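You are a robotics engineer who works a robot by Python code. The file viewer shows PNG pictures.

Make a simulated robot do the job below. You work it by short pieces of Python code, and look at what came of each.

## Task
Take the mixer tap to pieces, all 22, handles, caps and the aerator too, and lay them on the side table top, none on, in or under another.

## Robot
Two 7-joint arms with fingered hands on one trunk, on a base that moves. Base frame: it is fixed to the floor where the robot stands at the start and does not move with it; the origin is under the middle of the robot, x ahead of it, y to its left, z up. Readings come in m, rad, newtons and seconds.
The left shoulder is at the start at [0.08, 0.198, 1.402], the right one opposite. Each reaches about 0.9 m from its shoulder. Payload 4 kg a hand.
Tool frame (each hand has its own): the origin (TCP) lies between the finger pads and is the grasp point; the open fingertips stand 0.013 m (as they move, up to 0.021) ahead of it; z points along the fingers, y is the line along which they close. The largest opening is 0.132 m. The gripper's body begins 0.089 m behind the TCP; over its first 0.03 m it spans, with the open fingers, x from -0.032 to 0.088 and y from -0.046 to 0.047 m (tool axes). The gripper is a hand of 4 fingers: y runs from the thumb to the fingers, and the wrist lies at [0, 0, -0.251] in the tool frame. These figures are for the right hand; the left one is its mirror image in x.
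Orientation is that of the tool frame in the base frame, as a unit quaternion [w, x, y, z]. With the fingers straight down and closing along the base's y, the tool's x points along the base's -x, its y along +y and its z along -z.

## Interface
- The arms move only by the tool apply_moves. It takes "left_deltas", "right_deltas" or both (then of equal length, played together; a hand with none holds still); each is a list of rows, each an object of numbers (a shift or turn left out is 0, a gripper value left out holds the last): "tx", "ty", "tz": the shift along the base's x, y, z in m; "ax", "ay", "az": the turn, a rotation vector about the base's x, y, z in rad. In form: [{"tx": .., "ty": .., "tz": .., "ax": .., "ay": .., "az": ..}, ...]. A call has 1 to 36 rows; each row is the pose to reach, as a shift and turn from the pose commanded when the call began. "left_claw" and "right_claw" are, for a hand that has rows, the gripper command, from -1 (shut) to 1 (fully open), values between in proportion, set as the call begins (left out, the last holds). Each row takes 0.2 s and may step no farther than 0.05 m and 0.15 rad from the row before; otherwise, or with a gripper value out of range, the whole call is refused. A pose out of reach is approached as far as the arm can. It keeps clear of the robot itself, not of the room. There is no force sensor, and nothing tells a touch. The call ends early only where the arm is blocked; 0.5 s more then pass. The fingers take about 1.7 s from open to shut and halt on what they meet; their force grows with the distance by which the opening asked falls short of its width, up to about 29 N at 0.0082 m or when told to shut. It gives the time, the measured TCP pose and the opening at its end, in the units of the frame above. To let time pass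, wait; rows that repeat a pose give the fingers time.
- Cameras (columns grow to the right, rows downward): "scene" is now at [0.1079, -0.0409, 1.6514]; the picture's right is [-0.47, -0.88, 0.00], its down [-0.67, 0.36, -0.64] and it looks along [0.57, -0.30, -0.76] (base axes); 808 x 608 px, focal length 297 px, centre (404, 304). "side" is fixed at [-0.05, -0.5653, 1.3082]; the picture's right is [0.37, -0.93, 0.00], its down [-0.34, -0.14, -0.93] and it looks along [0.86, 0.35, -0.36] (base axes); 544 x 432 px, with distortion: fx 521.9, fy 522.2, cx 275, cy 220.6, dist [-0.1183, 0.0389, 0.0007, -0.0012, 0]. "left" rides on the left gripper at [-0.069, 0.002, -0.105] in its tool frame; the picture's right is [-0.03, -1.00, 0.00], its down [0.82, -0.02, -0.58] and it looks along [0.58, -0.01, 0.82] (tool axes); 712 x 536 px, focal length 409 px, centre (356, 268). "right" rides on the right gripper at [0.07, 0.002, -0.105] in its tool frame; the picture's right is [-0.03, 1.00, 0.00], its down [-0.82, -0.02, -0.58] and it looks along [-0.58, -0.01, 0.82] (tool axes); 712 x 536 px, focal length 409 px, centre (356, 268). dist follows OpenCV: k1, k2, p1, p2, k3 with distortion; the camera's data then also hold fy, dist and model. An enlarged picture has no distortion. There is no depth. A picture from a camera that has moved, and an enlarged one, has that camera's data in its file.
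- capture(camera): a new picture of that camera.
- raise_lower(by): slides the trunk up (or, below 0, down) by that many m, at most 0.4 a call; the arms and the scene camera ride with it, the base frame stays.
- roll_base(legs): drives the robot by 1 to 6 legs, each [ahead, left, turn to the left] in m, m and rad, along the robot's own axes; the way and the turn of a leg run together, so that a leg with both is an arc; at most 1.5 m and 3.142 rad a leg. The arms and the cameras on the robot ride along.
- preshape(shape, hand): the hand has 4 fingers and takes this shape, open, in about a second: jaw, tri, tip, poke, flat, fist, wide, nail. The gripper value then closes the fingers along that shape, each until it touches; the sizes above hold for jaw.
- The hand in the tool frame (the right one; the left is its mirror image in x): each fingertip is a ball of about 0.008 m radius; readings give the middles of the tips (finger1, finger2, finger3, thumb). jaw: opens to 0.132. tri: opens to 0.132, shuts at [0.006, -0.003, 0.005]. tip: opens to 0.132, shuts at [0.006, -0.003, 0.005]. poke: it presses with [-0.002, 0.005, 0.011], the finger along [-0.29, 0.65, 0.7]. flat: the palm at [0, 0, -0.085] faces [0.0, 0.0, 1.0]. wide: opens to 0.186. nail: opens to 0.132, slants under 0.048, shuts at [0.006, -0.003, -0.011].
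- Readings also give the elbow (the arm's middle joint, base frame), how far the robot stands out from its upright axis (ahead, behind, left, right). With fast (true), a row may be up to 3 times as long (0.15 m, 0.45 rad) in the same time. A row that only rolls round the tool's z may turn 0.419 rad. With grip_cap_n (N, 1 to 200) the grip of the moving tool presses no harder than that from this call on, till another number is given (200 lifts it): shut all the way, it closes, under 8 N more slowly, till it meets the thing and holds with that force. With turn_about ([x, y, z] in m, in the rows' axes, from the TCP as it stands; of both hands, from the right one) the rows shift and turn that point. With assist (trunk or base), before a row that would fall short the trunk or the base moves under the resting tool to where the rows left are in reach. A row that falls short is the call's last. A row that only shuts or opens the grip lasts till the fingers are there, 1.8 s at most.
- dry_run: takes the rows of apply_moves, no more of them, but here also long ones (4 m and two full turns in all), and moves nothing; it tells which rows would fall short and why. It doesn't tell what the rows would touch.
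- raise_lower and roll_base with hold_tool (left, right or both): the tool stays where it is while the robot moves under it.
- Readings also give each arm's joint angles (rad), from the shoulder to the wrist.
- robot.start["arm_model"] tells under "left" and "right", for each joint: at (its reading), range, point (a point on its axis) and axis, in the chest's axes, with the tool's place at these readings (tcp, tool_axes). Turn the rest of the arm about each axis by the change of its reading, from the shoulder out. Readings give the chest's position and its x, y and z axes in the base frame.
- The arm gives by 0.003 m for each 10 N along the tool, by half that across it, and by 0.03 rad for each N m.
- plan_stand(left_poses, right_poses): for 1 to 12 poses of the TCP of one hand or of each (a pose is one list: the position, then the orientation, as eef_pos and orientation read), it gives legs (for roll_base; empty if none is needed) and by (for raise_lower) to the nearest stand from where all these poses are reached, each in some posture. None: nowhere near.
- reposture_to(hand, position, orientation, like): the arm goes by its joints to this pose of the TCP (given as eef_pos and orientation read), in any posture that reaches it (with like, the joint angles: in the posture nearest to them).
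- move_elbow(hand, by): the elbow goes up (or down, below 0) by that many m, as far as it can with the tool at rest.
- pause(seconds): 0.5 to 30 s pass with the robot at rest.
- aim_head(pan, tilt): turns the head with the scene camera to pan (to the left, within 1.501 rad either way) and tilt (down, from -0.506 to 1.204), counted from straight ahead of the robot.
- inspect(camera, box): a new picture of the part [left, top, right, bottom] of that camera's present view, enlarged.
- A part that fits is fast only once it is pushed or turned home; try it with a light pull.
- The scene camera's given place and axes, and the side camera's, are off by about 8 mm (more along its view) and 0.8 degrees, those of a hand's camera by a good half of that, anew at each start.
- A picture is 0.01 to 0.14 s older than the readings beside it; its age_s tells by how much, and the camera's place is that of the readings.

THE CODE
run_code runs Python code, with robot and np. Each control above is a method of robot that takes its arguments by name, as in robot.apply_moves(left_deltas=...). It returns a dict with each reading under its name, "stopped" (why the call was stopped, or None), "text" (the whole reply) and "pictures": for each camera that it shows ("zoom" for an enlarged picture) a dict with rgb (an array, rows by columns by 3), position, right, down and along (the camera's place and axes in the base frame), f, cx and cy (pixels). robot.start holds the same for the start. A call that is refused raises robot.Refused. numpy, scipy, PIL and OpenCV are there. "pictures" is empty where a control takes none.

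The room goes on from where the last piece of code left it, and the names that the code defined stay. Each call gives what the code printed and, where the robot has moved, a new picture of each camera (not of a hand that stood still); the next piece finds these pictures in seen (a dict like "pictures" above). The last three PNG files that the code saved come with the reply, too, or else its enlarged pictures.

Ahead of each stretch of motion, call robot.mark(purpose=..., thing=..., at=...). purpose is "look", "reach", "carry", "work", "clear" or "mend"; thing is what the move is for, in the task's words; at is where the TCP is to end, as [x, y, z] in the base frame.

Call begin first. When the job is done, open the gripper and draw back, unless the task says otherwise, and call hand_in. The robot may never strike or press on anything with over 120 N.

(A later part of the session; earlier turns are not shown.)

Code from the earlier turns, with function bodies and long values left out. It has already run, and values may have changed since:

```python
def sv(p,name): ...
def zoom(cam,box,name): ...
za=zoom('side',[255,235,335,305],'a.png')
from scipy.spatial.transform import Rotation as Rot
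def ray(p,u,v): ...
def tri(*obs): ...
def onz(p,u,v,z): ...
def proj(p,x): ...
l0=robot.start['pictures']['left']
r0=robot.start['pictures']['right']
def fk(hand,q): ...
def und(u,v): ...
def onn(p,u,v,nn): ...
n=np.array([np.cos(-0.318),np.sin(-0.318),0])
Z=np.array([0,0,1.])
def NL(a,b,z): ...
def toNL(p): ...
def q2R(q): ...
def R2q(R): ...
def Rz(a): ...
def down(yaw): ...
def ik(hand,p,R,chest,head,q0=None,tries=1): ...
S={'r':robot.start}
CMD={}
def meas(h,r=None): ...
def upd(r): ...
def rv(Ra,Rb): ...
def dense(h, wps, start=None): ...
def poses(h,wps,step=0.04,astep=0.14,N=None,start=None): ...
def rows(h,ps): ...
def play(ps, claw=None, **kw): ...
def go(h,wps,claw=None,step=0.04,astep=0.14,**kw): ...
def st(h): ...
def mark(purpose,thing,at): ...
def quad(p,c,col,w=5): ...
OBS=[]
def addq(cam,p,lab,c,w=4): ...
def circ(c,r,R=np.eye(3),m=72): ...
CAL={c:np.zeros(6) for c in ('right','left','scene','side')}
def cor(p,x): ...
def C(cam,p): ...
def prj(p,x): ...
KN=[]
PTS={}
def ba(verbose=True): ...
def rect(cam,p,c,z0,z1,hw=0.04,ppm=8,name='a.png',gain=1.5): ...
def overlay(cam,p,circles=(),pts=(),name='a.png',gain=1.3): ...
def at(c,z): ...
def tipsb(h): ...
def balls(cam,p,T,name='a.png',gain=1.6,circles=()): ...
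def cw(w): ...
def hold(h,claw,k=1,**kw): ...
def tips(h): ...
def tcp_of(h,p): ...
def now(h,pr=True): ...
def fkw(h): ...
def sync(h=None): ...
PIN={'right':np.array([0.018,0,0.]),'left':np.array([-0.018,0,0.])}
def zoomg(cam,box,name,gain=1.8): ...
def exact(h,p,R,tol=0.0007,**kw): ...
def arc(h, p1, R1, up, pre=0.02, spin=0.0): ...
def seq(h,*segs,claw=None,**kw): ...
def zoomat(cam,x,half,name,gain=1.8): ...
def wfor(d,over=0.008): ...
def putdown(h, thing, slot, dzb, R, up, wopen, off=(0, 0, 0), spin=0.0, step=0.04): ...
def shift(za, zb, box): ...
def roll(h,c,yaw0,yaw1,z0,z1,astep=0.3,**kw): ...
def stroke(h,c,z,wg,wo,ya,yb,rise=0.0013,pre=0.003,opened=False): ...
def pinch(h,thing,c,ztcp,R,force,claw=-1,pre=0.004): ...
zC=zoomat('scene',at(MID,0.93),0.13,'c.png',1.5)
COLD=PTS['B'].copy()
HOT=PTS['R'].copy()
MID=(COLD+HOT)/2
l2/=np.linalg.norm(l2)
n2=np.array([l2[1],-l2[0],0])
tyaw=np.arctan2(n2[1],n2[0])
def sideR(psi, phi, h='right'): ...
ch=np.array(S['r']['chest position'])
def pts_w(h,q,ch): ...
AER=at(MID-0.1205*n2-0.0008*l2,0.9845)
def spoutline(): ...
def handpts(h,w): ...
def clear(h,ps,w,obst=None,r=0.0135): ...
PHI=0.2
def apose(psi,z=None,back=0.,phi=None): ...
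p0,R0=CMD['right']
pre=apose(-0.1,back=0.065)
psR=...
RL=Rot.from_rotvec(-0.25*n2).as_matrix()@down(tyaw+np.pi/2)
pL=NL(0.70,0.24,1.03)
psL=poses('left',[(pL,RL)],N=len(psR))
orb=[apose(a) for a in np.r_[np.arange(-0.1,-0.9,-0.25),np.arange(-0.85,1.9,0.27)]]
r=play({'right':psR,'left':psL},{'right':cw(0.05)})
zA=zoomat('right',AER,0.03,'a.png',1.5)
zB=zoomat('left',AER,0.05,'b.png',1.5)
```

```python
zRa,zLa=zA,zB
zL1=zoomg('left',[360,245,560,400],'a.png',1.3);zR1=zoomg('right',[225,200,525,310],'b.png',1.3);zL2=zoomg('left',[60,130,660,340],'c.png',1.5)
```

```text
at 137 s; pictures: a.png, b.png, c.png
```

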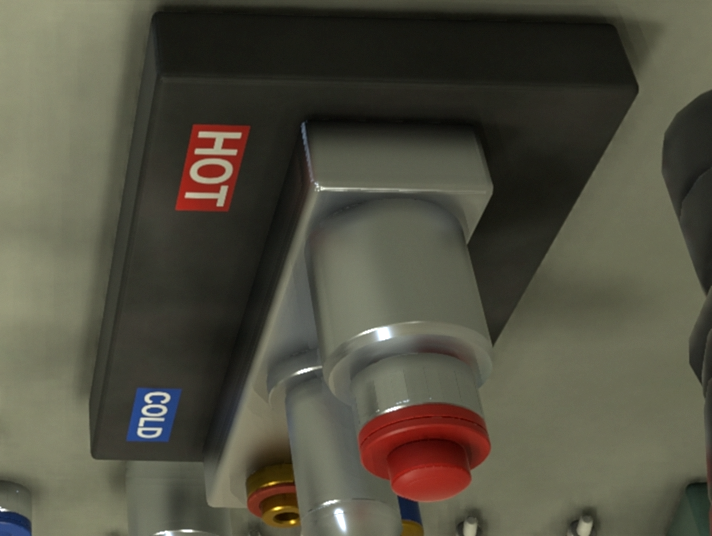

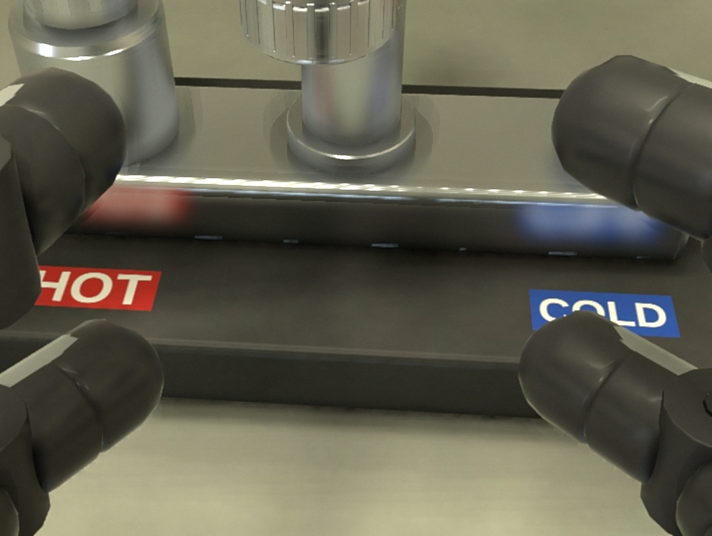

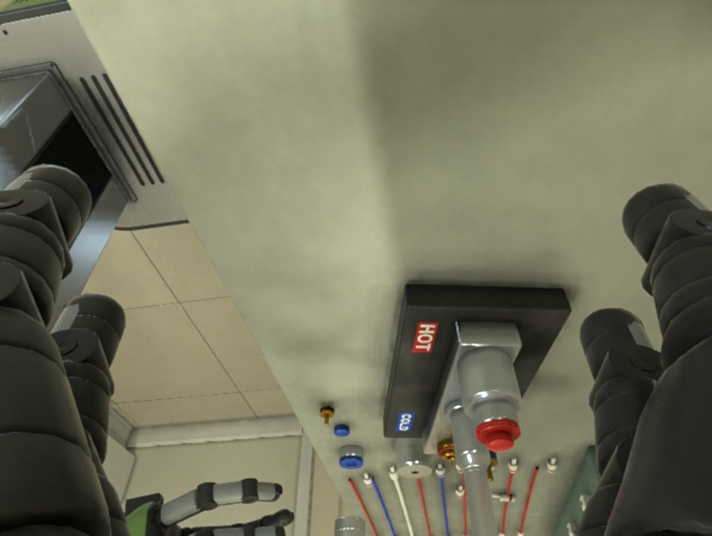

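```python
addq('left',zL1,'H',[(250,125),(229,211),(176,210),(193,124)],3);addq('left',zL1,'C',[(182,388),(169,442),(126,441),(136,388)],3)
for nm,u,v in (('H1',161,271),('H2',152,311),('C0',529,289),('C1',672,295),('C2',680,337)): OBS.append(('right',zR1,nm,u,v,1.5))
OBS.append(('left',zL1,'R',430,482,3))
for c,p,nm,u,v in (('right',zRa,'At',343,215),('right',zRa,'Ab',346,352),('left',zLa,'At',378,325),('left',zLa,'Ab',377,229),('side',za,'At',144,157),('side',za,'Ab',144,221)): OBS.append((c,p,nm,u,v,3))
pr=C('right',r0);tp,tR=tcp_of('right',r0);lp,lR=tcp_of('left',l0)
for (u,v,x),(ul,vl) in zip(((135,177,.018),(602,164,.018),(173,282,-.018),(567,273,-.018)),((136,149),(585,164),(166,257),(549,269))):
    o,d=ray(pr,u,v);o=tR.T@(o-tp);d=tR.T@d;X=o+d*(x-o[0])/d[0];print(X.round(4))
    KN.append(('left',l0,lp+lR@(X*[-1,-1,1]),ul,vl,2,2))
ba()
COLD=PTS['B'].copy();HOT=PTS['R'].copy();MID=(COLD+HOT)/2
AER=(PTS['At']+PTS['Ab'])/2;print(AER,(AER-MID)@n2,(AER-MID)@l2)
sync('right')
for phi in (0.0,0.1,0.2,0.3,0.4):
    A=np.r_[-0.1,np.arange(-0.05,1.95,0.13)]
    r=robot.dry_run(right_deltas=rows('right',[apose(a,phi=phi) for a in A]));print(phi,r['text'].split('\n')[0][:170])
    A=np.r_[-0.1,np.arange(-0.2,-1.4,-0.1)]
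    r=robot.dry_run(right_deltas=rows('right',[apose(a,phi=phi) for a in A]));print('    ',r['text'].split('\n')[0][:170])
```

```text
[ 0.018  -0.0739  0.0245]
[0.018  0.0762 0.0259]
[-0.018  -0.0686  0.0158]
[-0.018   0.0707  0.0163]
right [-3.4 -2.1  6.3  3.1  0.8  2.7] +- [0.5 0.6 0.8 1.9 1.7 1.6]
left [-0.1  4.6  0.7 12.  -6.8 -4.3] +- [0.8 0.7 0.8 1.9 2.3 2.5]
scene [ 4.5 -0.1 17.2 -3.9  8.2  3.2] +- [4.3 4.1 2.1 4.4 4.6 1.8]
side [-4.5  1.4  0.   7.1 -2.   5.5] +- [2.6 2.4 2.  2.6 2.8 2.6]
Ab [ 0.5667 -0.3113  0.9753] [0.6 0.5 0.6]
At [ 0.567  -0.3113  0.9918] [0.6 0.5 0.6]
B [ 0.6294 -0.4435  0.9404] [0.3 0.4 0.7]
C0 [ 0.6033 -0.4024  0.8319] [0.3 0.3 0.5]
C1 [ 0.5805 -0.4424  0.832 ] [0.4 0.3 0.5]
C2 [ 0.5648 -0.4334  0.832 ] [0.4 0.3 0.5]
C3 [ 0.5876 -0.3934  0.8319] [0.3 0.3 0.5]
H0 [ 0.6876 -0.2553  0.8319] [0.4 0.4 0.5]
H1 [ 0.6647 -0.2954  0.832 ] [0.3 0.3 0.5]
H2 [ 0.649  -0.2863  0.8319] [0.3 0.3 0.5]
H3 [ 0.6718 -0.2465  0.8319] [0.4 0.4 0.5]
R [ 0.7131 -0.2963  0.9404] [0.7 0.7 0.7]
[]
[ 0.56684086 -0.31129409  0.98354606] -0.1197248530610274 -0.0003853997817664139
0.0 right hand would fall short: row 17 (row 17: joint 5 at its end (1 is at the shoulder); short by 0.001 m and 0.07 rad; another posture of the arm reaches the last pose; w
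     right hand would fall short: row 13 (row 13: the arm is stretched; short by 0.002 m and 0.122 rad; the last pose is in reach with the trunk moved by -0.05 m; with assist 
0.1 right hand would fall short: row 9, 17 (row 9: the arm would meet the robot's body; short by 0.0 m and 0.07 rad; another posture of the arm reaches the last pose; with as
     every row is in reach
0.2 every row is in reach
     every row is in reach
0.3 every row is in reach
     every row is in reach
0.4 right hand would fall short: row 6, 7, 8, 9, 10, 11, 12, 13, 14, 15, 16, 17 (row 6: joint 5 at its end (1 is at the shoulder); short by 0.001 m and 0.087 rad; another pos
     every row is in reach
at 137 s; pictures: scene, side
```

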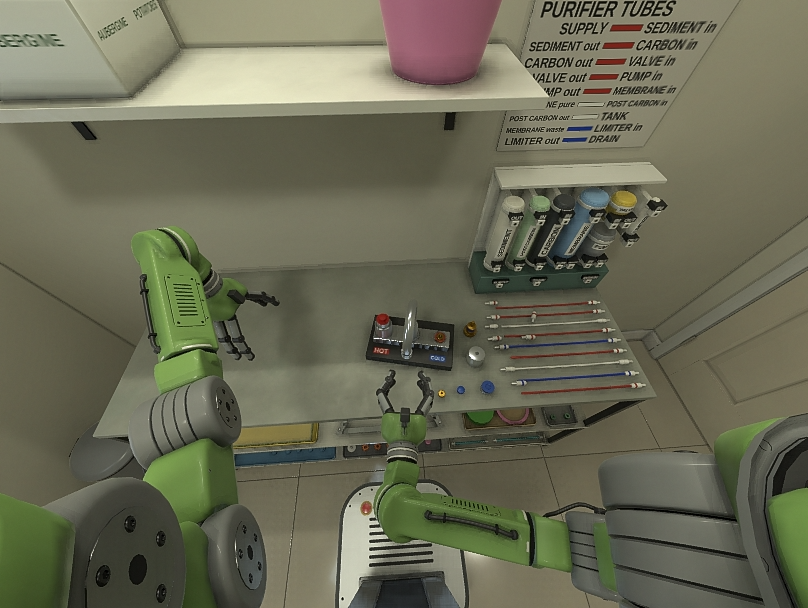

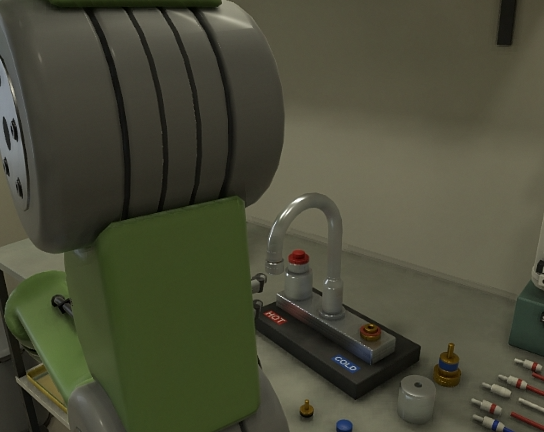

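```python
del KN[-4:]
pr=C('right',r0)
for (u,v,x),(ul,vl) in zip(((135,177,.024),(602,164,.024),(173,282,-.012),(567,273,-.012)),((136,149),(585,164),(166,257),(549,269))):
    o,d=ray(pr,u,v);o=tR.T@(o-tp);d=tR.T@d;X=o+d*(x-o[0])/d[0];print(X.round(4))
    KN.append(('left',l0,lp+lR@(X*[-1,-1,1]),ul,vl,2,2))
ba(False);print({k:(v*1e3).round(1) for k,v in CAL.items()},PTS['B'],PTS['R'])
COLD=PTS['B'].copy();HOT=PTS['R'].copy();MID=(COLD+HOT)/2;AER=(PTS['At']+PTS['Ab'])/2
TABLE=PTS['C0'][2]-0.030;print(TABLE,AER)
PHI=0.25
def apose(psi,z=None,back=0.,phi=None):
    R=sideR(psi-0.318,PHI if phi is None else phi);c=AER if z is None else at(AER,z)
    return c-R@np.array([0.018,0,0.0045])-R[:,2]*back,R
PA,PB=1.9,-1.1
A=np.linspace(0.0,PA,16)
ps=[apose(a,back=b) for a,b in zip(A,np.interp(A,[0,1.2,PA],[0.06,0.02,0.0]))]
print(clear('right',ps,0.05))
mark('reach','aerator',ps[-1][0])
sync('right');r=play({'right':ps});st('right');now('right');print(r['right_elbow'])
zA=zoomat('right',AER,0.03,'a.png',1.5);zB=zoomat('left',AER,0.05,'b.png',1.5)
```

```text
[ 0.024  -0.0655  0.0122]
[0.024  0.0672 0.0127]
[-0.012  -0.064   0.0101]
[-0.012   0.0659  0.0101]
{'right': array([-3.4, -2. ,  6.4,  3.5,  0.9,  2.6]), 'left': array([ 0.3,  2.9,  2. ,  9.6, -7.4, -4.3]), 'scene': array([ 4.2, -0. , 16.8, -3.9,  8.4,  3. ]), 'side': array([-3.7,  2. ,  0.3,  7.6, -3. ,  5.5])} [ 0.62953763 -0.44334296  0.94007326] [ 0.71324163 -0.29602995  0.94004355]
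0.8017088806716609 [ 0.5671466  -0.31127447  0.98306947]
(array([0.042, 0.038, 0.035, 0.032, 0.028, 0.025, 0.022, 0.019, 0.017,
       0.015, 0.013, 0.011, 0.01 , 0.009, 0.009, 0.009]), np.float64(0.937))
right t 138.5 pos [ 0.5217 -0.3253  0.9797] NL [ 0.5973 -0.1459  0.9797] dev mm [-45.5  -5.2  13. ] rot dev [ 0.007 -0.008 -1.27 ] w 0.0489 q [0.098, -0.942, 0.583, 1.686, 1.698, -0.819, 0.115]
right now [ 0.5224 -0.3265  0.9773] dev mm [-44.8  -6.4  10.6] rot dev [ 0.004  -0.0064 -1.2719]
[0.026, -0.2846, 1.1451]
at 139 s; pictures: scene, right, side, a.png, b.png
```

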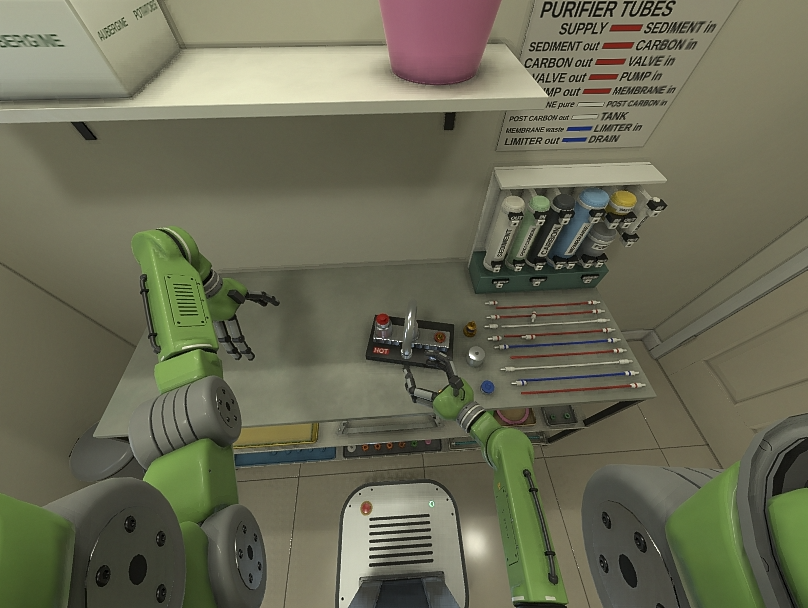

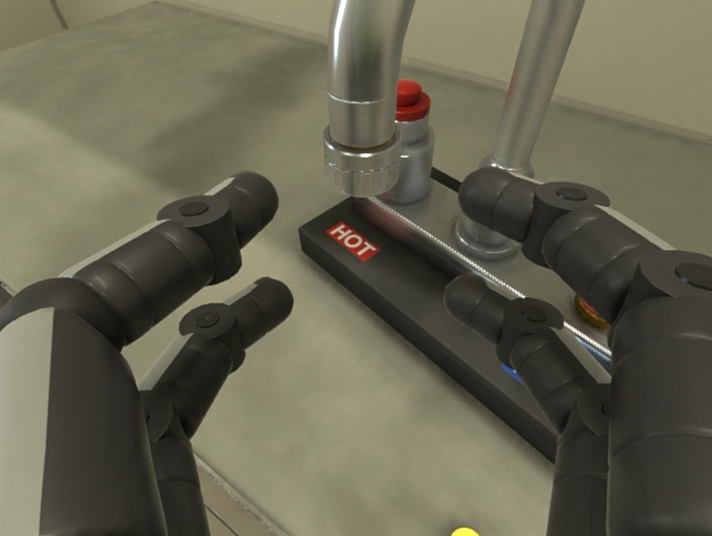

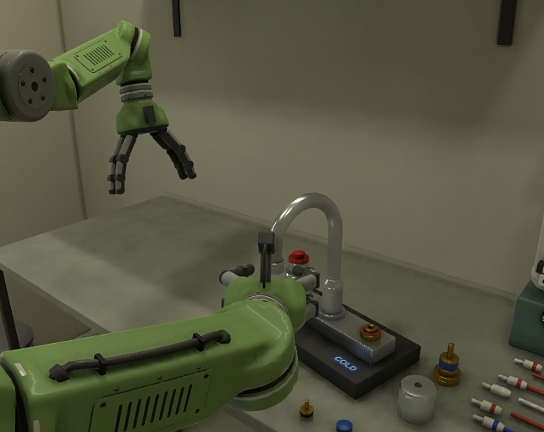

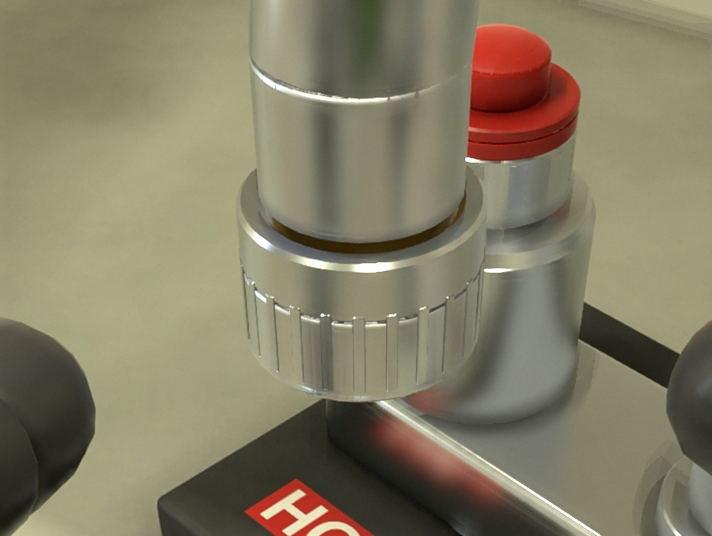

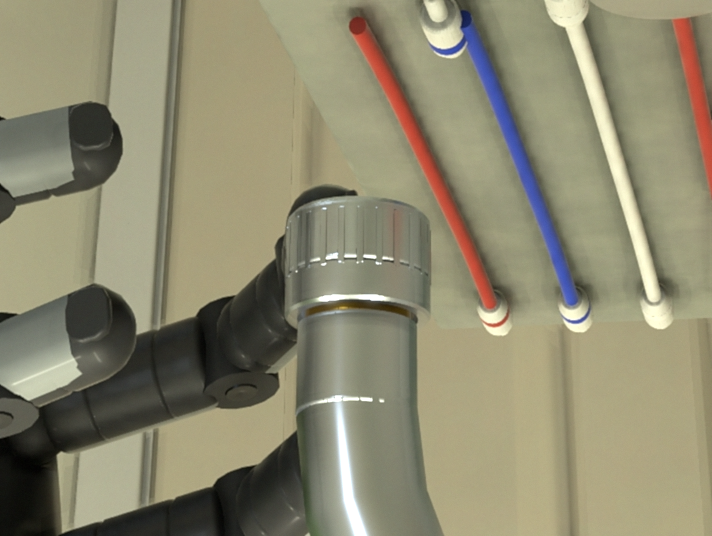

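```python
print(r['text'][:900]);print([k for k in r.keys() if k not in robot.start])
```

```text
t: 138.5
left_eef_pos: [0.7393, 0.0083, 1.0294]
left_orientation: [-0.106, -0.501, 0.856, -0.064]
left_gripper_width: 0.1319
left_shape: jaw
left_fingertips: [[-0.0175, 0.0739, 0.0045], [0.0175, 0.0736, 0.0043], [0.0176, -0.0743, 0.006], [-0.0189, -0.0741, 0.0056]]
left_joint angles: [0.398, -0.028, 1.326, 0.513, 2.367, 2.519, -1.524]
left_elbow: [0.4635, 0.0389, 1.238]
right_eef_pos: [0.5217, -0.3253, 0.9797]
right_orientation: [-0.095, 0.777, 0.123, 0.61]
right_gripper_width: 0.0489
right_shape: jaw
right_fingertips: [[0.0177, 0.0329, 0.0052], [-0.018, 0.033, 0.0057], [-0.0171, -0.0333, 0.0065], [0.0181, -0.0333, 0.0049]]
right_joint angles: [0.098, -0.942, 0.583, 1.686, 1.698, -0.819, 0.115]
right_elbow: [0.026, -0.2846, 1.1451]
right hand out of reach, approached as far as the arm can: row 7 (row 7: the arm would meet the robot's body; short by 0.007 m and 0.14 rad)
right joints allo
['right hand out of reach, approached as far as the arm can', "right joints allow a turn about the tool's z of"]
at 139 s; pictures: none, as the robot has not moved
```

```python
def upd(r):
    if 'left_eef_pos' in r: S['r']=r
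    sh=[k+': '+str(v) for k,v in r.items() if 'out of reach' in k]
    if sh and not r.get('stopped'): r['stopped']='SHORT '+sh[0]
    if r.get('stopped'): print('STOPPED:',r['stopped'])
    return r
def play(ps,claw=None,**kw):
    N=max(len(v) for v in ps.values());ps={h:v+[v[-1]]*(N-len(v)) for h,v in ps.items()}
    for i in range(0,N,36):
        a={h+'_deltas':rows(h,v[i:i+36]) for h,v in ps.items()}
        if claw and i==0: a.update({h+'_claw':float(c) for h,c in claw.items()})
        r=upd(robot.apply_moves(**a,**kw))
        for h,v in ps.items(): CMD[h]=v[i:i+36][-1]
        if r.get('stopped'):
            for h in ps: sync(h)
            raise RuntimeError('move ended early')
    return r
def dry(h,ps):
    r=robot.dry_run(**{h+'_deltas':rows(h,ps)});return r['text'].split('\n')[0][:230]
sync('right')
ps=[apose(0.63,back=b) for b in (0.025,0.01)]+[apose(a) for a in np.linspace(0.7,PA,10)]
print(dry('right',ps))
print(dry('right',ps+[apose(a) for a in np.linspace(PA,PB,23)[1:]]))
```

```text
every row is in reach
every row is in reach
at 139 s; pictures: scene, side
```

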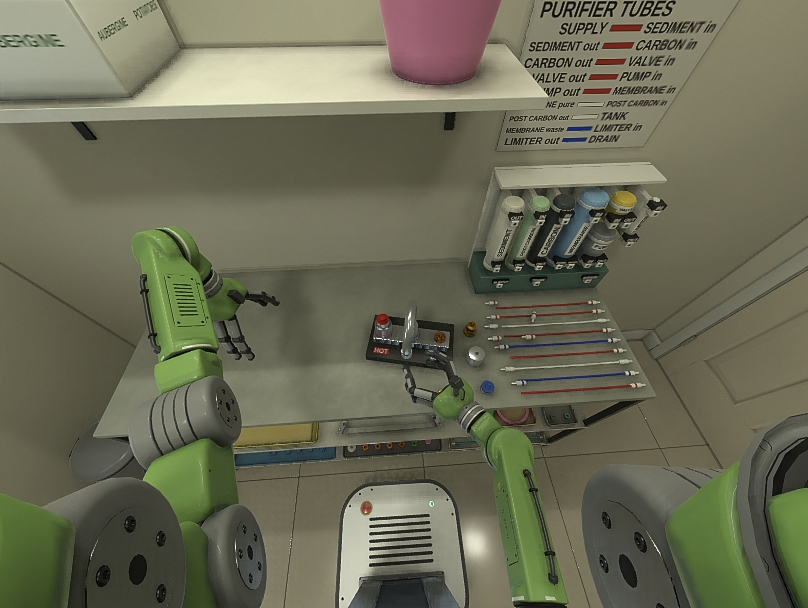

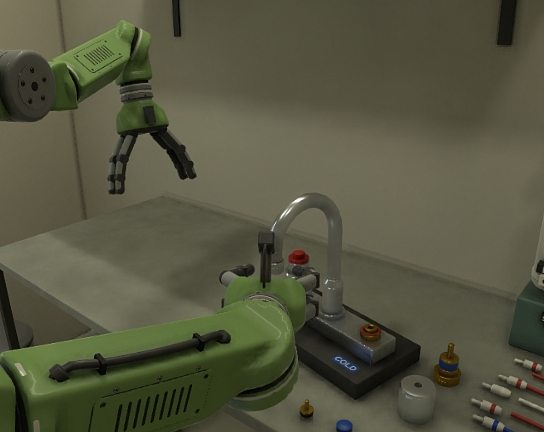

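```python
mark('reach','aerator',ps[-1][0])
r=play({'right':ps});st('right');now('right')
exact('right',*apose(PA),tol=0.001);now('right')
zA=zoomat('right',AER,0.025,'a.png',1.3)
r=hold('right',-1,grip_cap_n=22);tips('right');now('right')
zB=zoomat('left',AER,0.04,'b.png',1.5);zC=zoomat('right',AER,0.025,'c.png',1.3)
```

```text
STOPPED: stopped in row 6 (right hand): the arm was blocked; the commanded pose is now the measured one
Traceback (most recent call last):
  File "code59", line 3, in <module>
    r=play({'right':ps});st('right');now('right')
  File "code58", line 17, in play
    raise RuntimeError('move ended early')
RuntimeError: move ended early
at 140 s; pictures: scene, right, side
```

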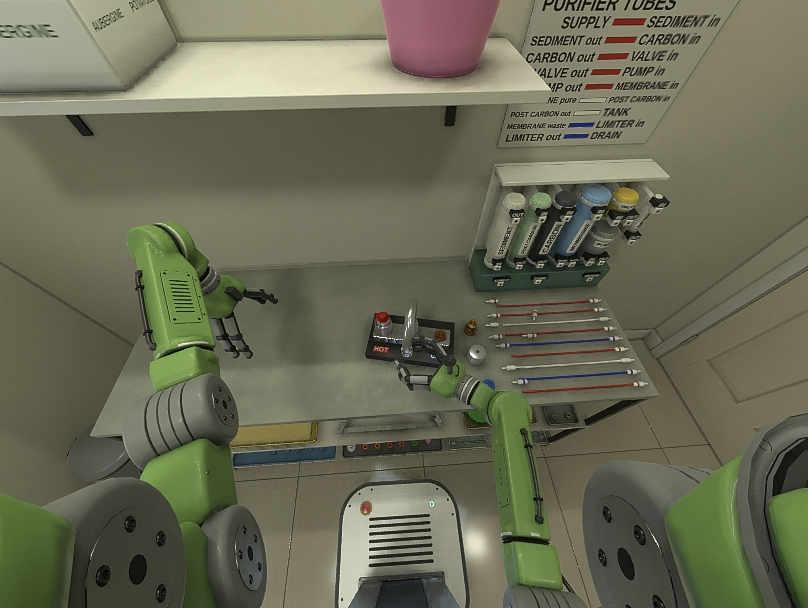

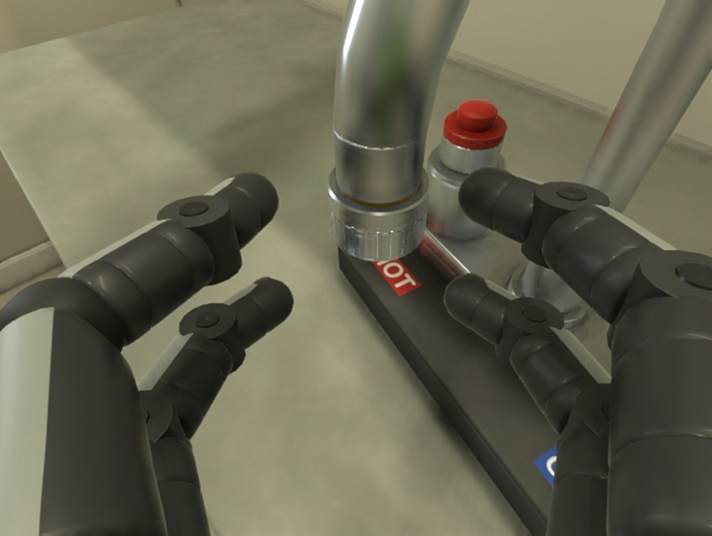

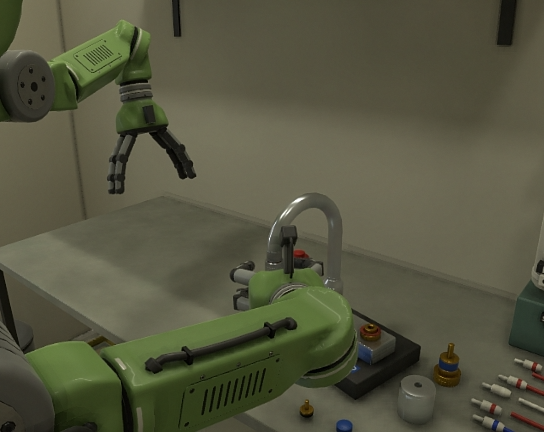

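```python
print(S['r']['text']);p,R=now('right');print('psi',np.arctan2(R[1,2],R[0,2])+0.318,'phi',np.arcsin(-R[2,2]),'roll',R[2,1],'aer in tool',R.T@(AER-p))
zA=zoomat('scene',NL(0.55,-0.27,0.98),0.2,'a.png',1.3);zB=zoomg('left',[130,330,520,536],'b.png',1.5);zC=zoomat('right',AER,0.025,'c.png',1.3);overlay('right',zC,[(at(AER,0.9913),0.0135),(at(AER,0.975),0.0135)],name='c.png')
```

```text
t: 140.5
left_eef_pos: [0.7393, 0.0086, 1.0303]
left_orientation: [-0.106, -0.501, 0.856, -0.064]
left_gripper_width: 0.1319
left_shape: jaw
left_fingertips: [[-0.0175, 0.0739, 0.0045], [0.0175, 0.0736, 0.0043], [0.0176, -0.0743, 0.006], [-0.0189, -0.0741, 0.0056]]
left_joint angles: [0.398, -0.033, 1.384, 0.463, 2.363, 2.524, -1.527]
left_elbow: [0.4635, 0.0389, 1.238]
right_eef_pos: [0.5585, -0.3122, 0.9683]
right_orientation: [-0.166, 0.758, 0.213, 0.594]
right_gripper_width: 0.0492
right_shape: jaw
right_fingertips: [[0.0177, 0.0329, 0.0052], [-0.018, 0.033, 0.0057], [-0.0171, -0.0333, 0.0065], [0.0181, -0.0333, 0.0049]]
right_joint angles: [0.152, -0.731, 0.597, 1.559, 1.696, -1.173, 0.298]
right_elbow: [0.0847, -0.3038, 1.1141]
right joints allow a turn about the tool's z of: [0.349, -3.316]
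trunk travel left (down, up): [-0.816, 0.024]
robot x, y, heading: [0.1603, -0.1353, -0.318]
stands out: [0.591, 0.275, 0.444, 0.284]
chest position: [0.1606, -0.1357, 1.4067]
chest axes: [[0.9494, -0.3139, -0.0009], [0.3139, 0.9494, -0.0005], [0.001, 0.0002, 1.0]]
head pan, tilt: [-0.051, 0.949]
stopped in row 6 (right hand): the arm was blocked; the commanded pose is now the measured one
right now [ 0.5589 -0.3133  0.9663] dev mm [0. 0. 0.] rot dev [0. 0. 0.]
psi 0.864487648814932 phi 0.24555582707147602 roll 0.0014204588650589519 aer in tool [0.01825921 0.00259316 0.00377511]
at 140 s; pictures: a.png, b.png, c.png
```

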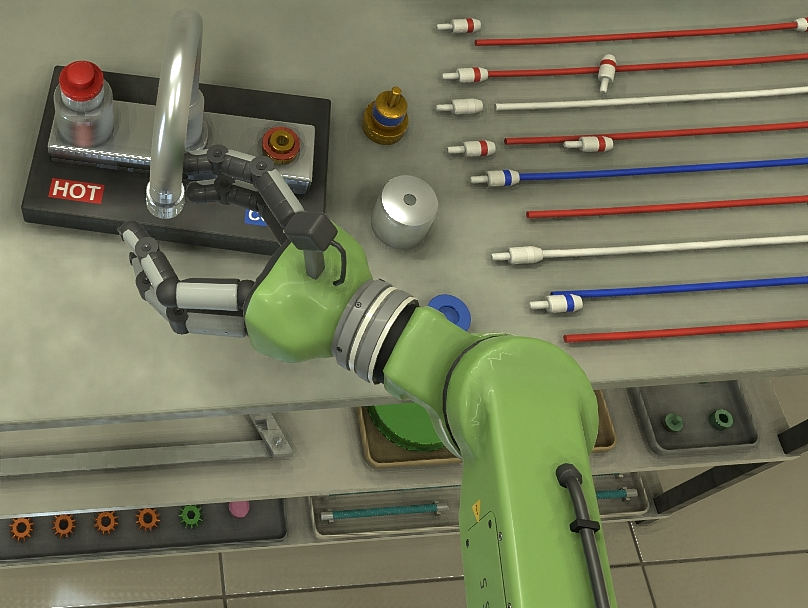

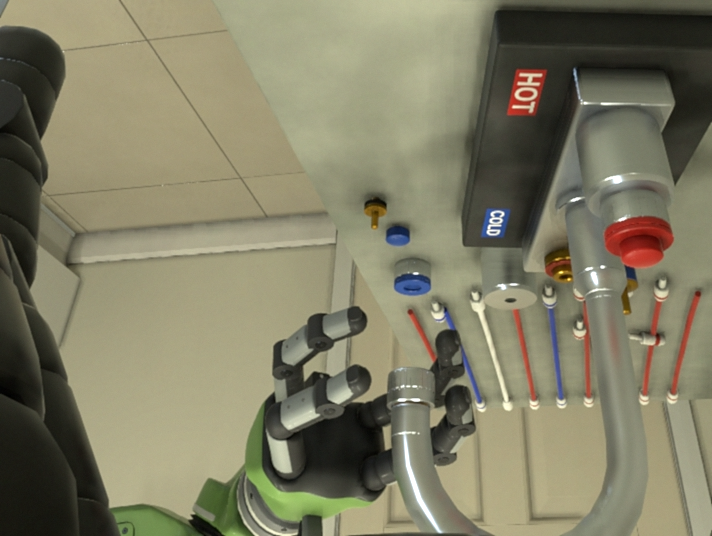

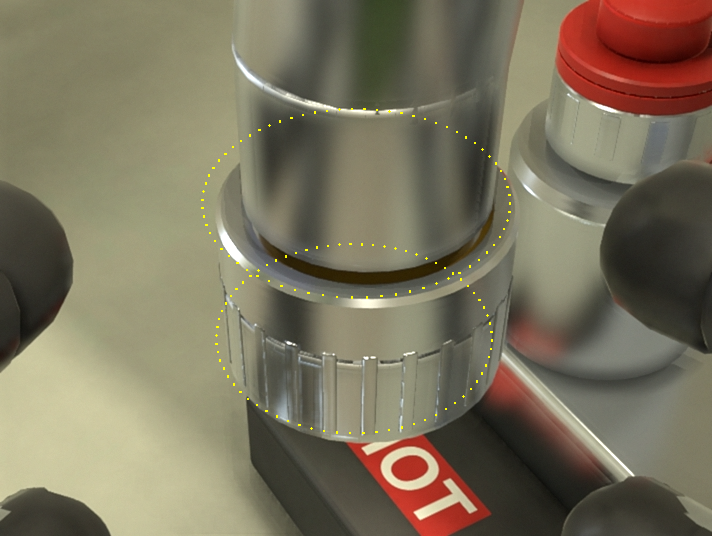

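```python
q=C('left',l0)
for uv in ((305,290),(403,290),(330,293),(378,293)): print(onz(q,*uv,0.275))
for qq in ([0.098,-0.942,0.583,1.686,1.698,-0.819,0.115],S['r']['right_joint angles']): print(fk('right',qq)[2][:5].round(3).tolist())
zA=zoomg('side',[0,200,300,432],'a.png',1.6);zB=zoomg('left',[0,0,356,268],'b.png',1.6);zC=zoomg('scene',[330,430,700,608],'c.png',1.5)
print(dry('right',[apose(a) for a in np.linspace(0.95,PA,9)]))
```

```text
[-0.0568  0.1482  0.275 ]
[-0.0471 -0.1456  0.275 ]
[-0.0658  0.0732  0.275 ]
[-0.061  -0.0714  0.275 ]
[[0.077, -0.196, 0.1], [0.077, -0.196, 0.001], [-0.058, -0.183, -0.099], [-0.083, -0.181, -0.269], [0.003, -0.189, -0.327]]
[[0.077, -0.196, 0.1], [0.077, -0.196, 0.001], [-0.034, -0.179, -0.125], [-0.02, -0.182, -0.296], [0.07, -0.195, -0.346]]
every row is in reach
at 140 s; pictures: scene, side, a.png, b.png, c.png
```

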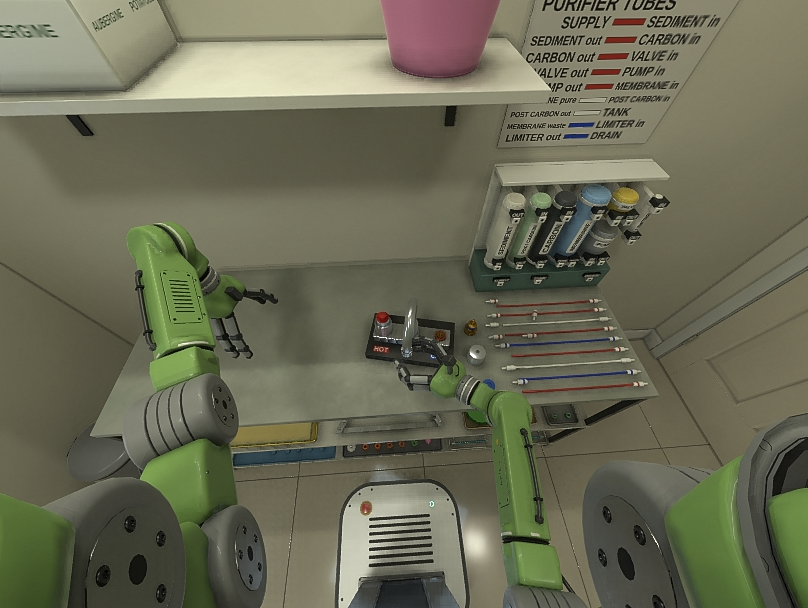

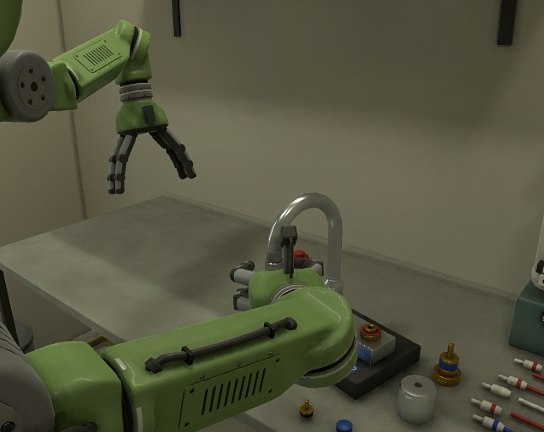

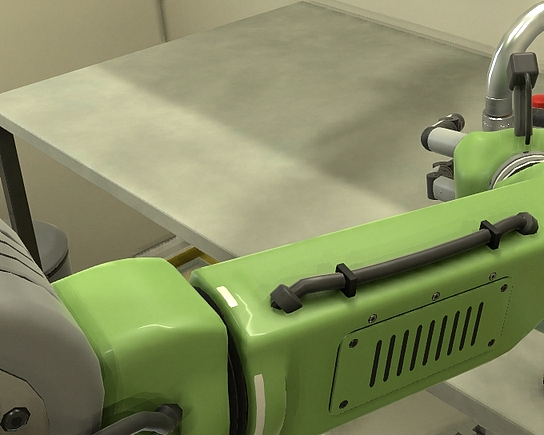

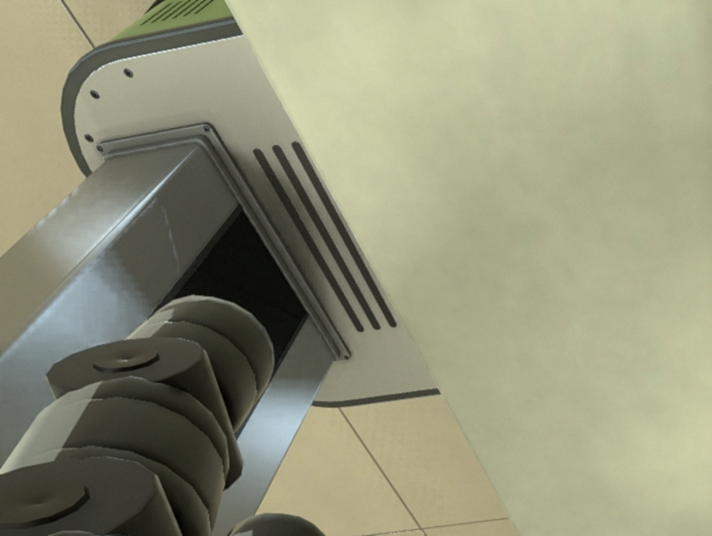

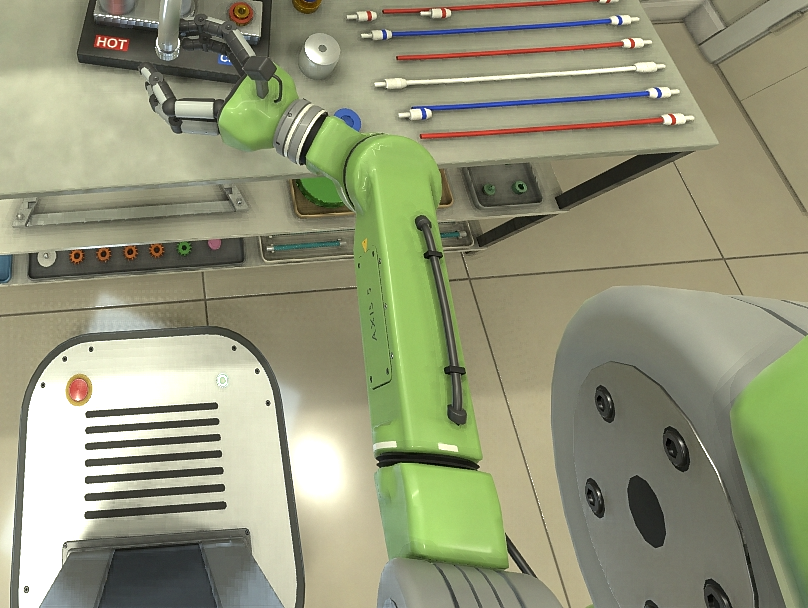

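```python
def colclear(q):
    P=fk('right',q)[2][2:4];o=[]
    for x,y,z in P:
        dx=max(x+0.05-0.08,0);dy=max(-y-0.14-0.075,0);o.append(max(x+0.05-0.08,-y-0.14-0.075))
    return min(o)
qn=np.array(S['r']['right_joint angles'])
for dn,dl,dz in ((0,0,0),(-0.08,0,0),(-0.12,0,0),(-0.12,0,-0.06),(-0.15,0,-0.06),(-0.08,-0.06,0),(-0.1,-0.06,-0.04),(-0.05,-0.1,0),(-0.12,-0.05,-0.06)):
    ch=NL(0.195+dn,-0.08+dl,1.407+dz);p,R=apose(0.86);e,q0=ik('right',p,R,ch,-0.318,qn);res={}
    for sg in (1,-1):
        q=q0
        for k in range(0,14):
            a=0.86+sg*k*0.17;p,R=apose(a);e,q=ik('right',p,R,ch,-0.318,q)
            if e>0.001: break
            res[round(a,2)]=(colclear(q),q)
    print((dn,dl,dz),'range',min(res),max(res),'min col',round(min(v[0] for v in res.values()),3),'J5',min(v[1][4] for v in res.values()),max(v[1][4] for v in res.values()))
```

```text
(0, 0, 0) range -1.35 2.22 min col -0.041 J5 0.96 2.29
(-0.08, 0, 0) range -1.18 1.71 min col -0.028 J5 1.17 2.04
(-0.12, 0, 0) range -1.01 1.54 min col -0.019 J5 1.11 1.96
(-0.12, 0, -0.06) range 0.01 1.71 min col -0.019 J5 -0.77 2.11
(-0.15, 0, -0.06) range -0.16 1.71 min col -0.018 J5 -0.8 2.02
(-0.08, -0.06, 0) range -0.84 1.88 min col -0.014 J5 1.12 1.98
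(-0.1, -0.06, -0.04) range 0.18 1.88 min col -0.014 J5 -0.83 2.03
(-0.05, -0.1, 0) range 0.35 1.88 min col -0.009 J5 -0.95 2.0
(-0.12, -0.05, -0.06) range 0.01 1.88 min col -0.015 J5 -0.83 2.03
at 140 s; pictures: none, as the robot has not moved
```

```python
mark('mend','aerator',CMD['right'][0])
r=upd(robot.roll_base(legs=[[-0.08,-0.04,0.0]],hold_tool='both'));print(r['text'][-700:]);now('right');now('left');sync();st('right')
PA,PB=1.8,-0.9
ps=[apose(a) for a in np.linspace(0.9,PA,9)]
print(dry('right',ps+[apose(a) for a in np.linspace(PA,PB,22)[1:]]))
zC=zoomat('right',AER,0.025,'c.png',1.3);overlay('right',zC,[(at(AER,0.9913),0.0135),(at(AER,0.975),0.0135)],name='c.png')
```

```text
left_elbow: [0.4601, 0.037, 1.2631]
right_eef_pos: [0.5605, -0.3127, 0.9683]
right_orientation: [-0.165, 0.76, 0.21, 0.592]
right_gripper_width: 0.0492
right_shape: jaw
right_fingertips: [[0.0177, 0.0329, 0.0052], [-0.018, 0.033, 0.0057], [-0.0171, -0.0333, 0.0065], [0.0181, -0.0333, 0.0049]]
right_joint angles: [-0.037, -0.492, 0.595, 1.37, 1.585, -0.962, 0.349]
right_elbow: [0.0609, -0.3561, 1.093]
trunk travel left (down, up): [-0.816, 0.024]
robot x, y, heading: [0.0698, -0.1528, -0.318]
stands out: [0.673, 0.275, 0.484, 0.275]
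chest position: [0.076, -0.1492, 1.4058]
chest axes: [[0.9495, -0.3139, -0.0028], [0.3139, 0.9495, -0.001], [0.003, 0.0001, 1.0]]
head pan, tilt: [-0.051, 0.949]
right now [ 0.5608 -0.3134  0.9652] dev mm [ 1.9 -0.1 -1.1] rot dev [ 0.0045  0.0025 -0.003 ]
left now [0.7419 0.0104 1.0297] dev mm [ 1.9  1.3 -0.3] rot dev [-0.0021 -0.0021 -0.0021]
right t 143.1 pos [ 0.5605 -0.3127  0.9683] NL [ 0.6302 -0.1218  0.9683] dev mm [-0.3  0.7  3.1] rot dev [-0.002  0.    -0.003] w 0.0492 q [-0.037, -0.492, 0.595, 1.37, 1.585, -0.962, 0.349]
every row is in reach
at 143 s; pictures: scene, side, c.png
```

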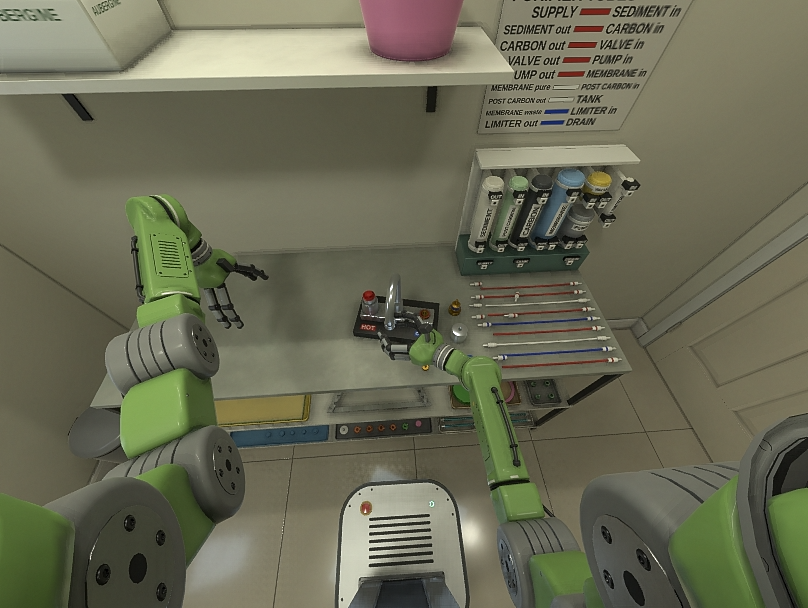

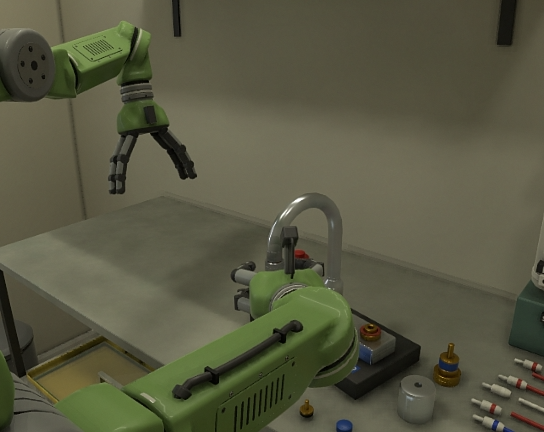

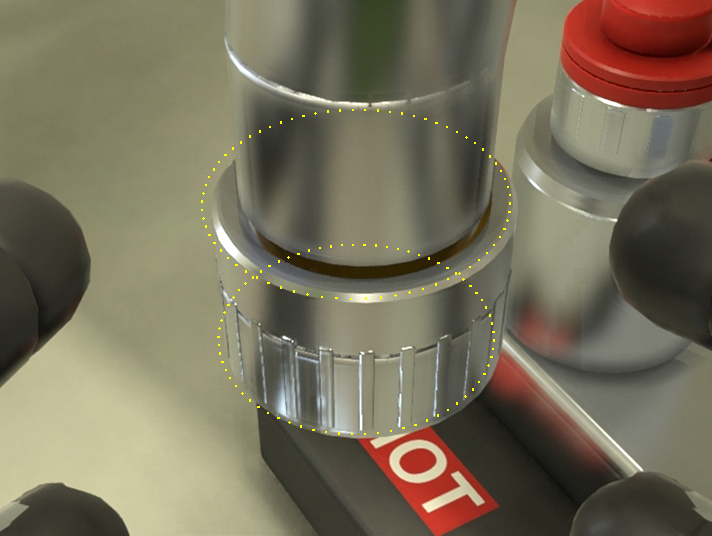

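```python
mark('reach','aerator',ps[-1][0])
r=play({'right':ps});st('right');now('right')
exact('right',*apose(PA),tol=0.0012);now('right')
zA=zoomat('right',AER,0.025,'a.png',1.3);overlay('right',zA,[(at(AER,0.9913),0.0135),(at(AER,0.975),0.0135)],name='a.png')
r=hold('right',-1,grip_cap_n=22);tips('right');now('right')
zB=zoomat('left',AER,0.04,'b.png',1.5);zC=zoomat('right',AER,0.025,'c.png',1.3)
```

```text
right t 145.5 pos [ 0.566  -0.3198  0.9689] NL [ 0.6376 -0.1268  0.9689] dev mm [-0.4  0.3  2.2] rot dev [ 0.001 -0.003  0.002] w 0.0492 q [0.094, 0.469, 0.295, 0.496, 2.033, -2.246, 0.408]
right now [ 0.5653 -0.3201  0.9678] dev mm [-1.  -0.   1.1] rot dev [ 0.0015 -0.0029  0.0005]
right now [ 0.5665 -0.3204  0.9666] dev mm [ 0.1 -0.4 -0.1] rot dev [ 0.0011 -0.0022 -0.0012]
 tips [[0.0178, 0.0198, 0.0057], [-0.0179, 0.008, 0.0043], [-0.0179, -0.0086, 0.0051], [0.0195, -0.0212, 0.0046]]
right now [ 0.5667 -0.3202  0.9666] dev mm [ 0.3 -0.1 -0.2] rot dev [ 0.0007 -0.0019 -0.0012]
at 148 s; pictures: scene, right, side, a.png, b.png, c.png
```

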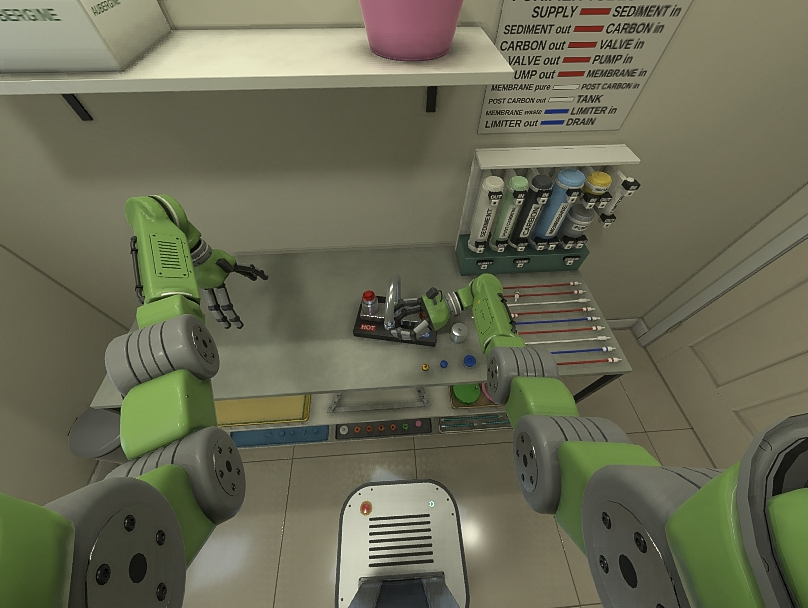

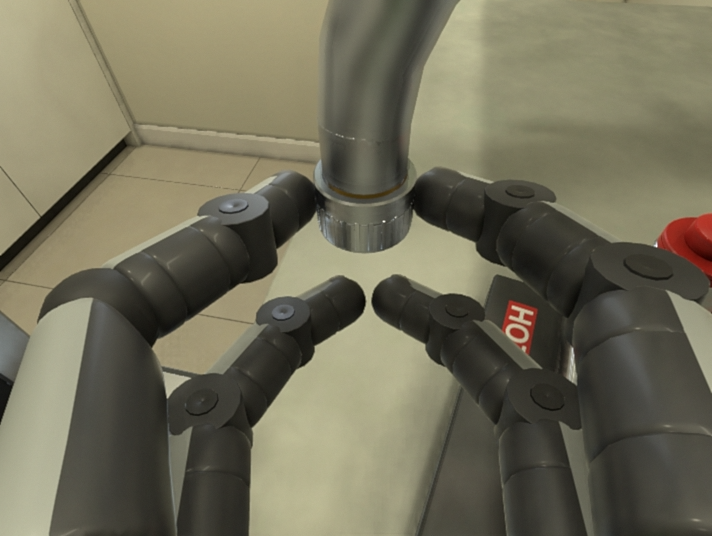

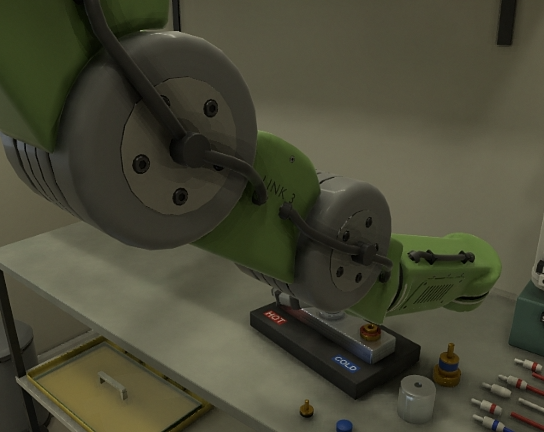

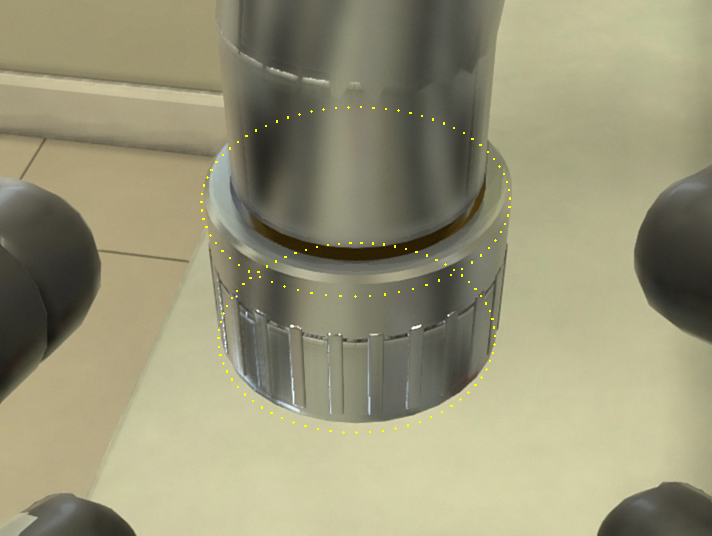

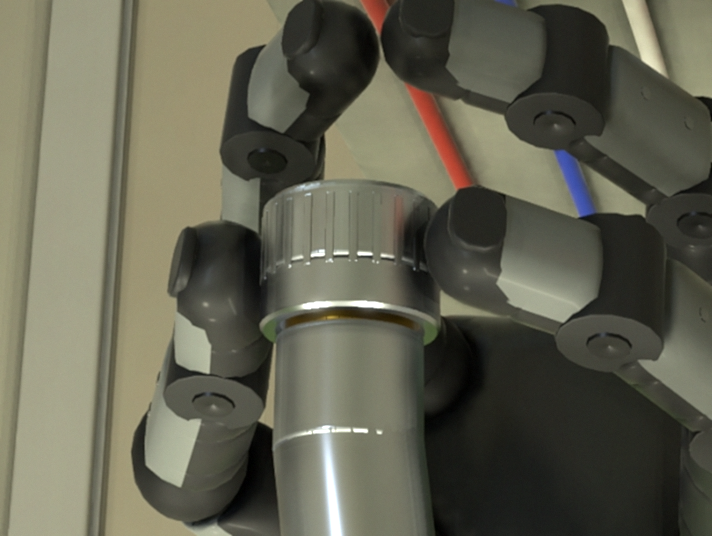

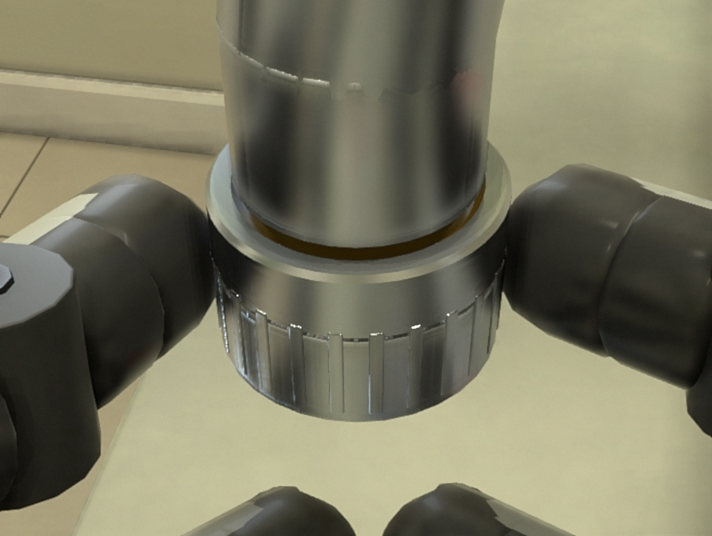

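```python
def orbit(a0,a1,z0,z1,astep=0.12,**kw):
    N=int(np.ceil(abs(a1-a0)/astep))
    return play({'right':[apose(a0+(a1-a0)*k/N,z=z0+(z1-z0)*k/N) for k in range(1,N+1)]},**kw)
ZA=AER[2]
zL0=zB
mark('work','aerator',apose(PB)[0])
r=orbit(PA,1.0,ZA,ZA,0.08);st('right');tips('right');now('right')
zB=zoomat('left',AER,0.04,'b.png',1.5);zC=zoomat('right',AER,0.025,'c.png',1.3)
```

```text
right t 150.4 pos [ 0.559  -0.316   0.9672] NL [ 0.6298 -0.1254  0.9672] dev mm [-1.3  0.8  0.5] rot dev [ 0.002  0.003 -0.001] w 0.0163 q [0.042, -0.412, 0.613, 1.278, 1.67, -1.215, 0.377]
 tips [[0.018, 0.018, 0.0036], [-0.0182, 0.0052, 0.0032], [-0.0183, -0.0049, 0.0038], [0.0178, -0.0185, 0.0036]]
right now [ 0.5606 -0.3166  0.9661] dev mm [ 0.3  0.2 -0.6] rot dev [ 0.0013  0.0042 -0.0028]
at 150 s; pictures: scene, right, side, b.png, c.png
```

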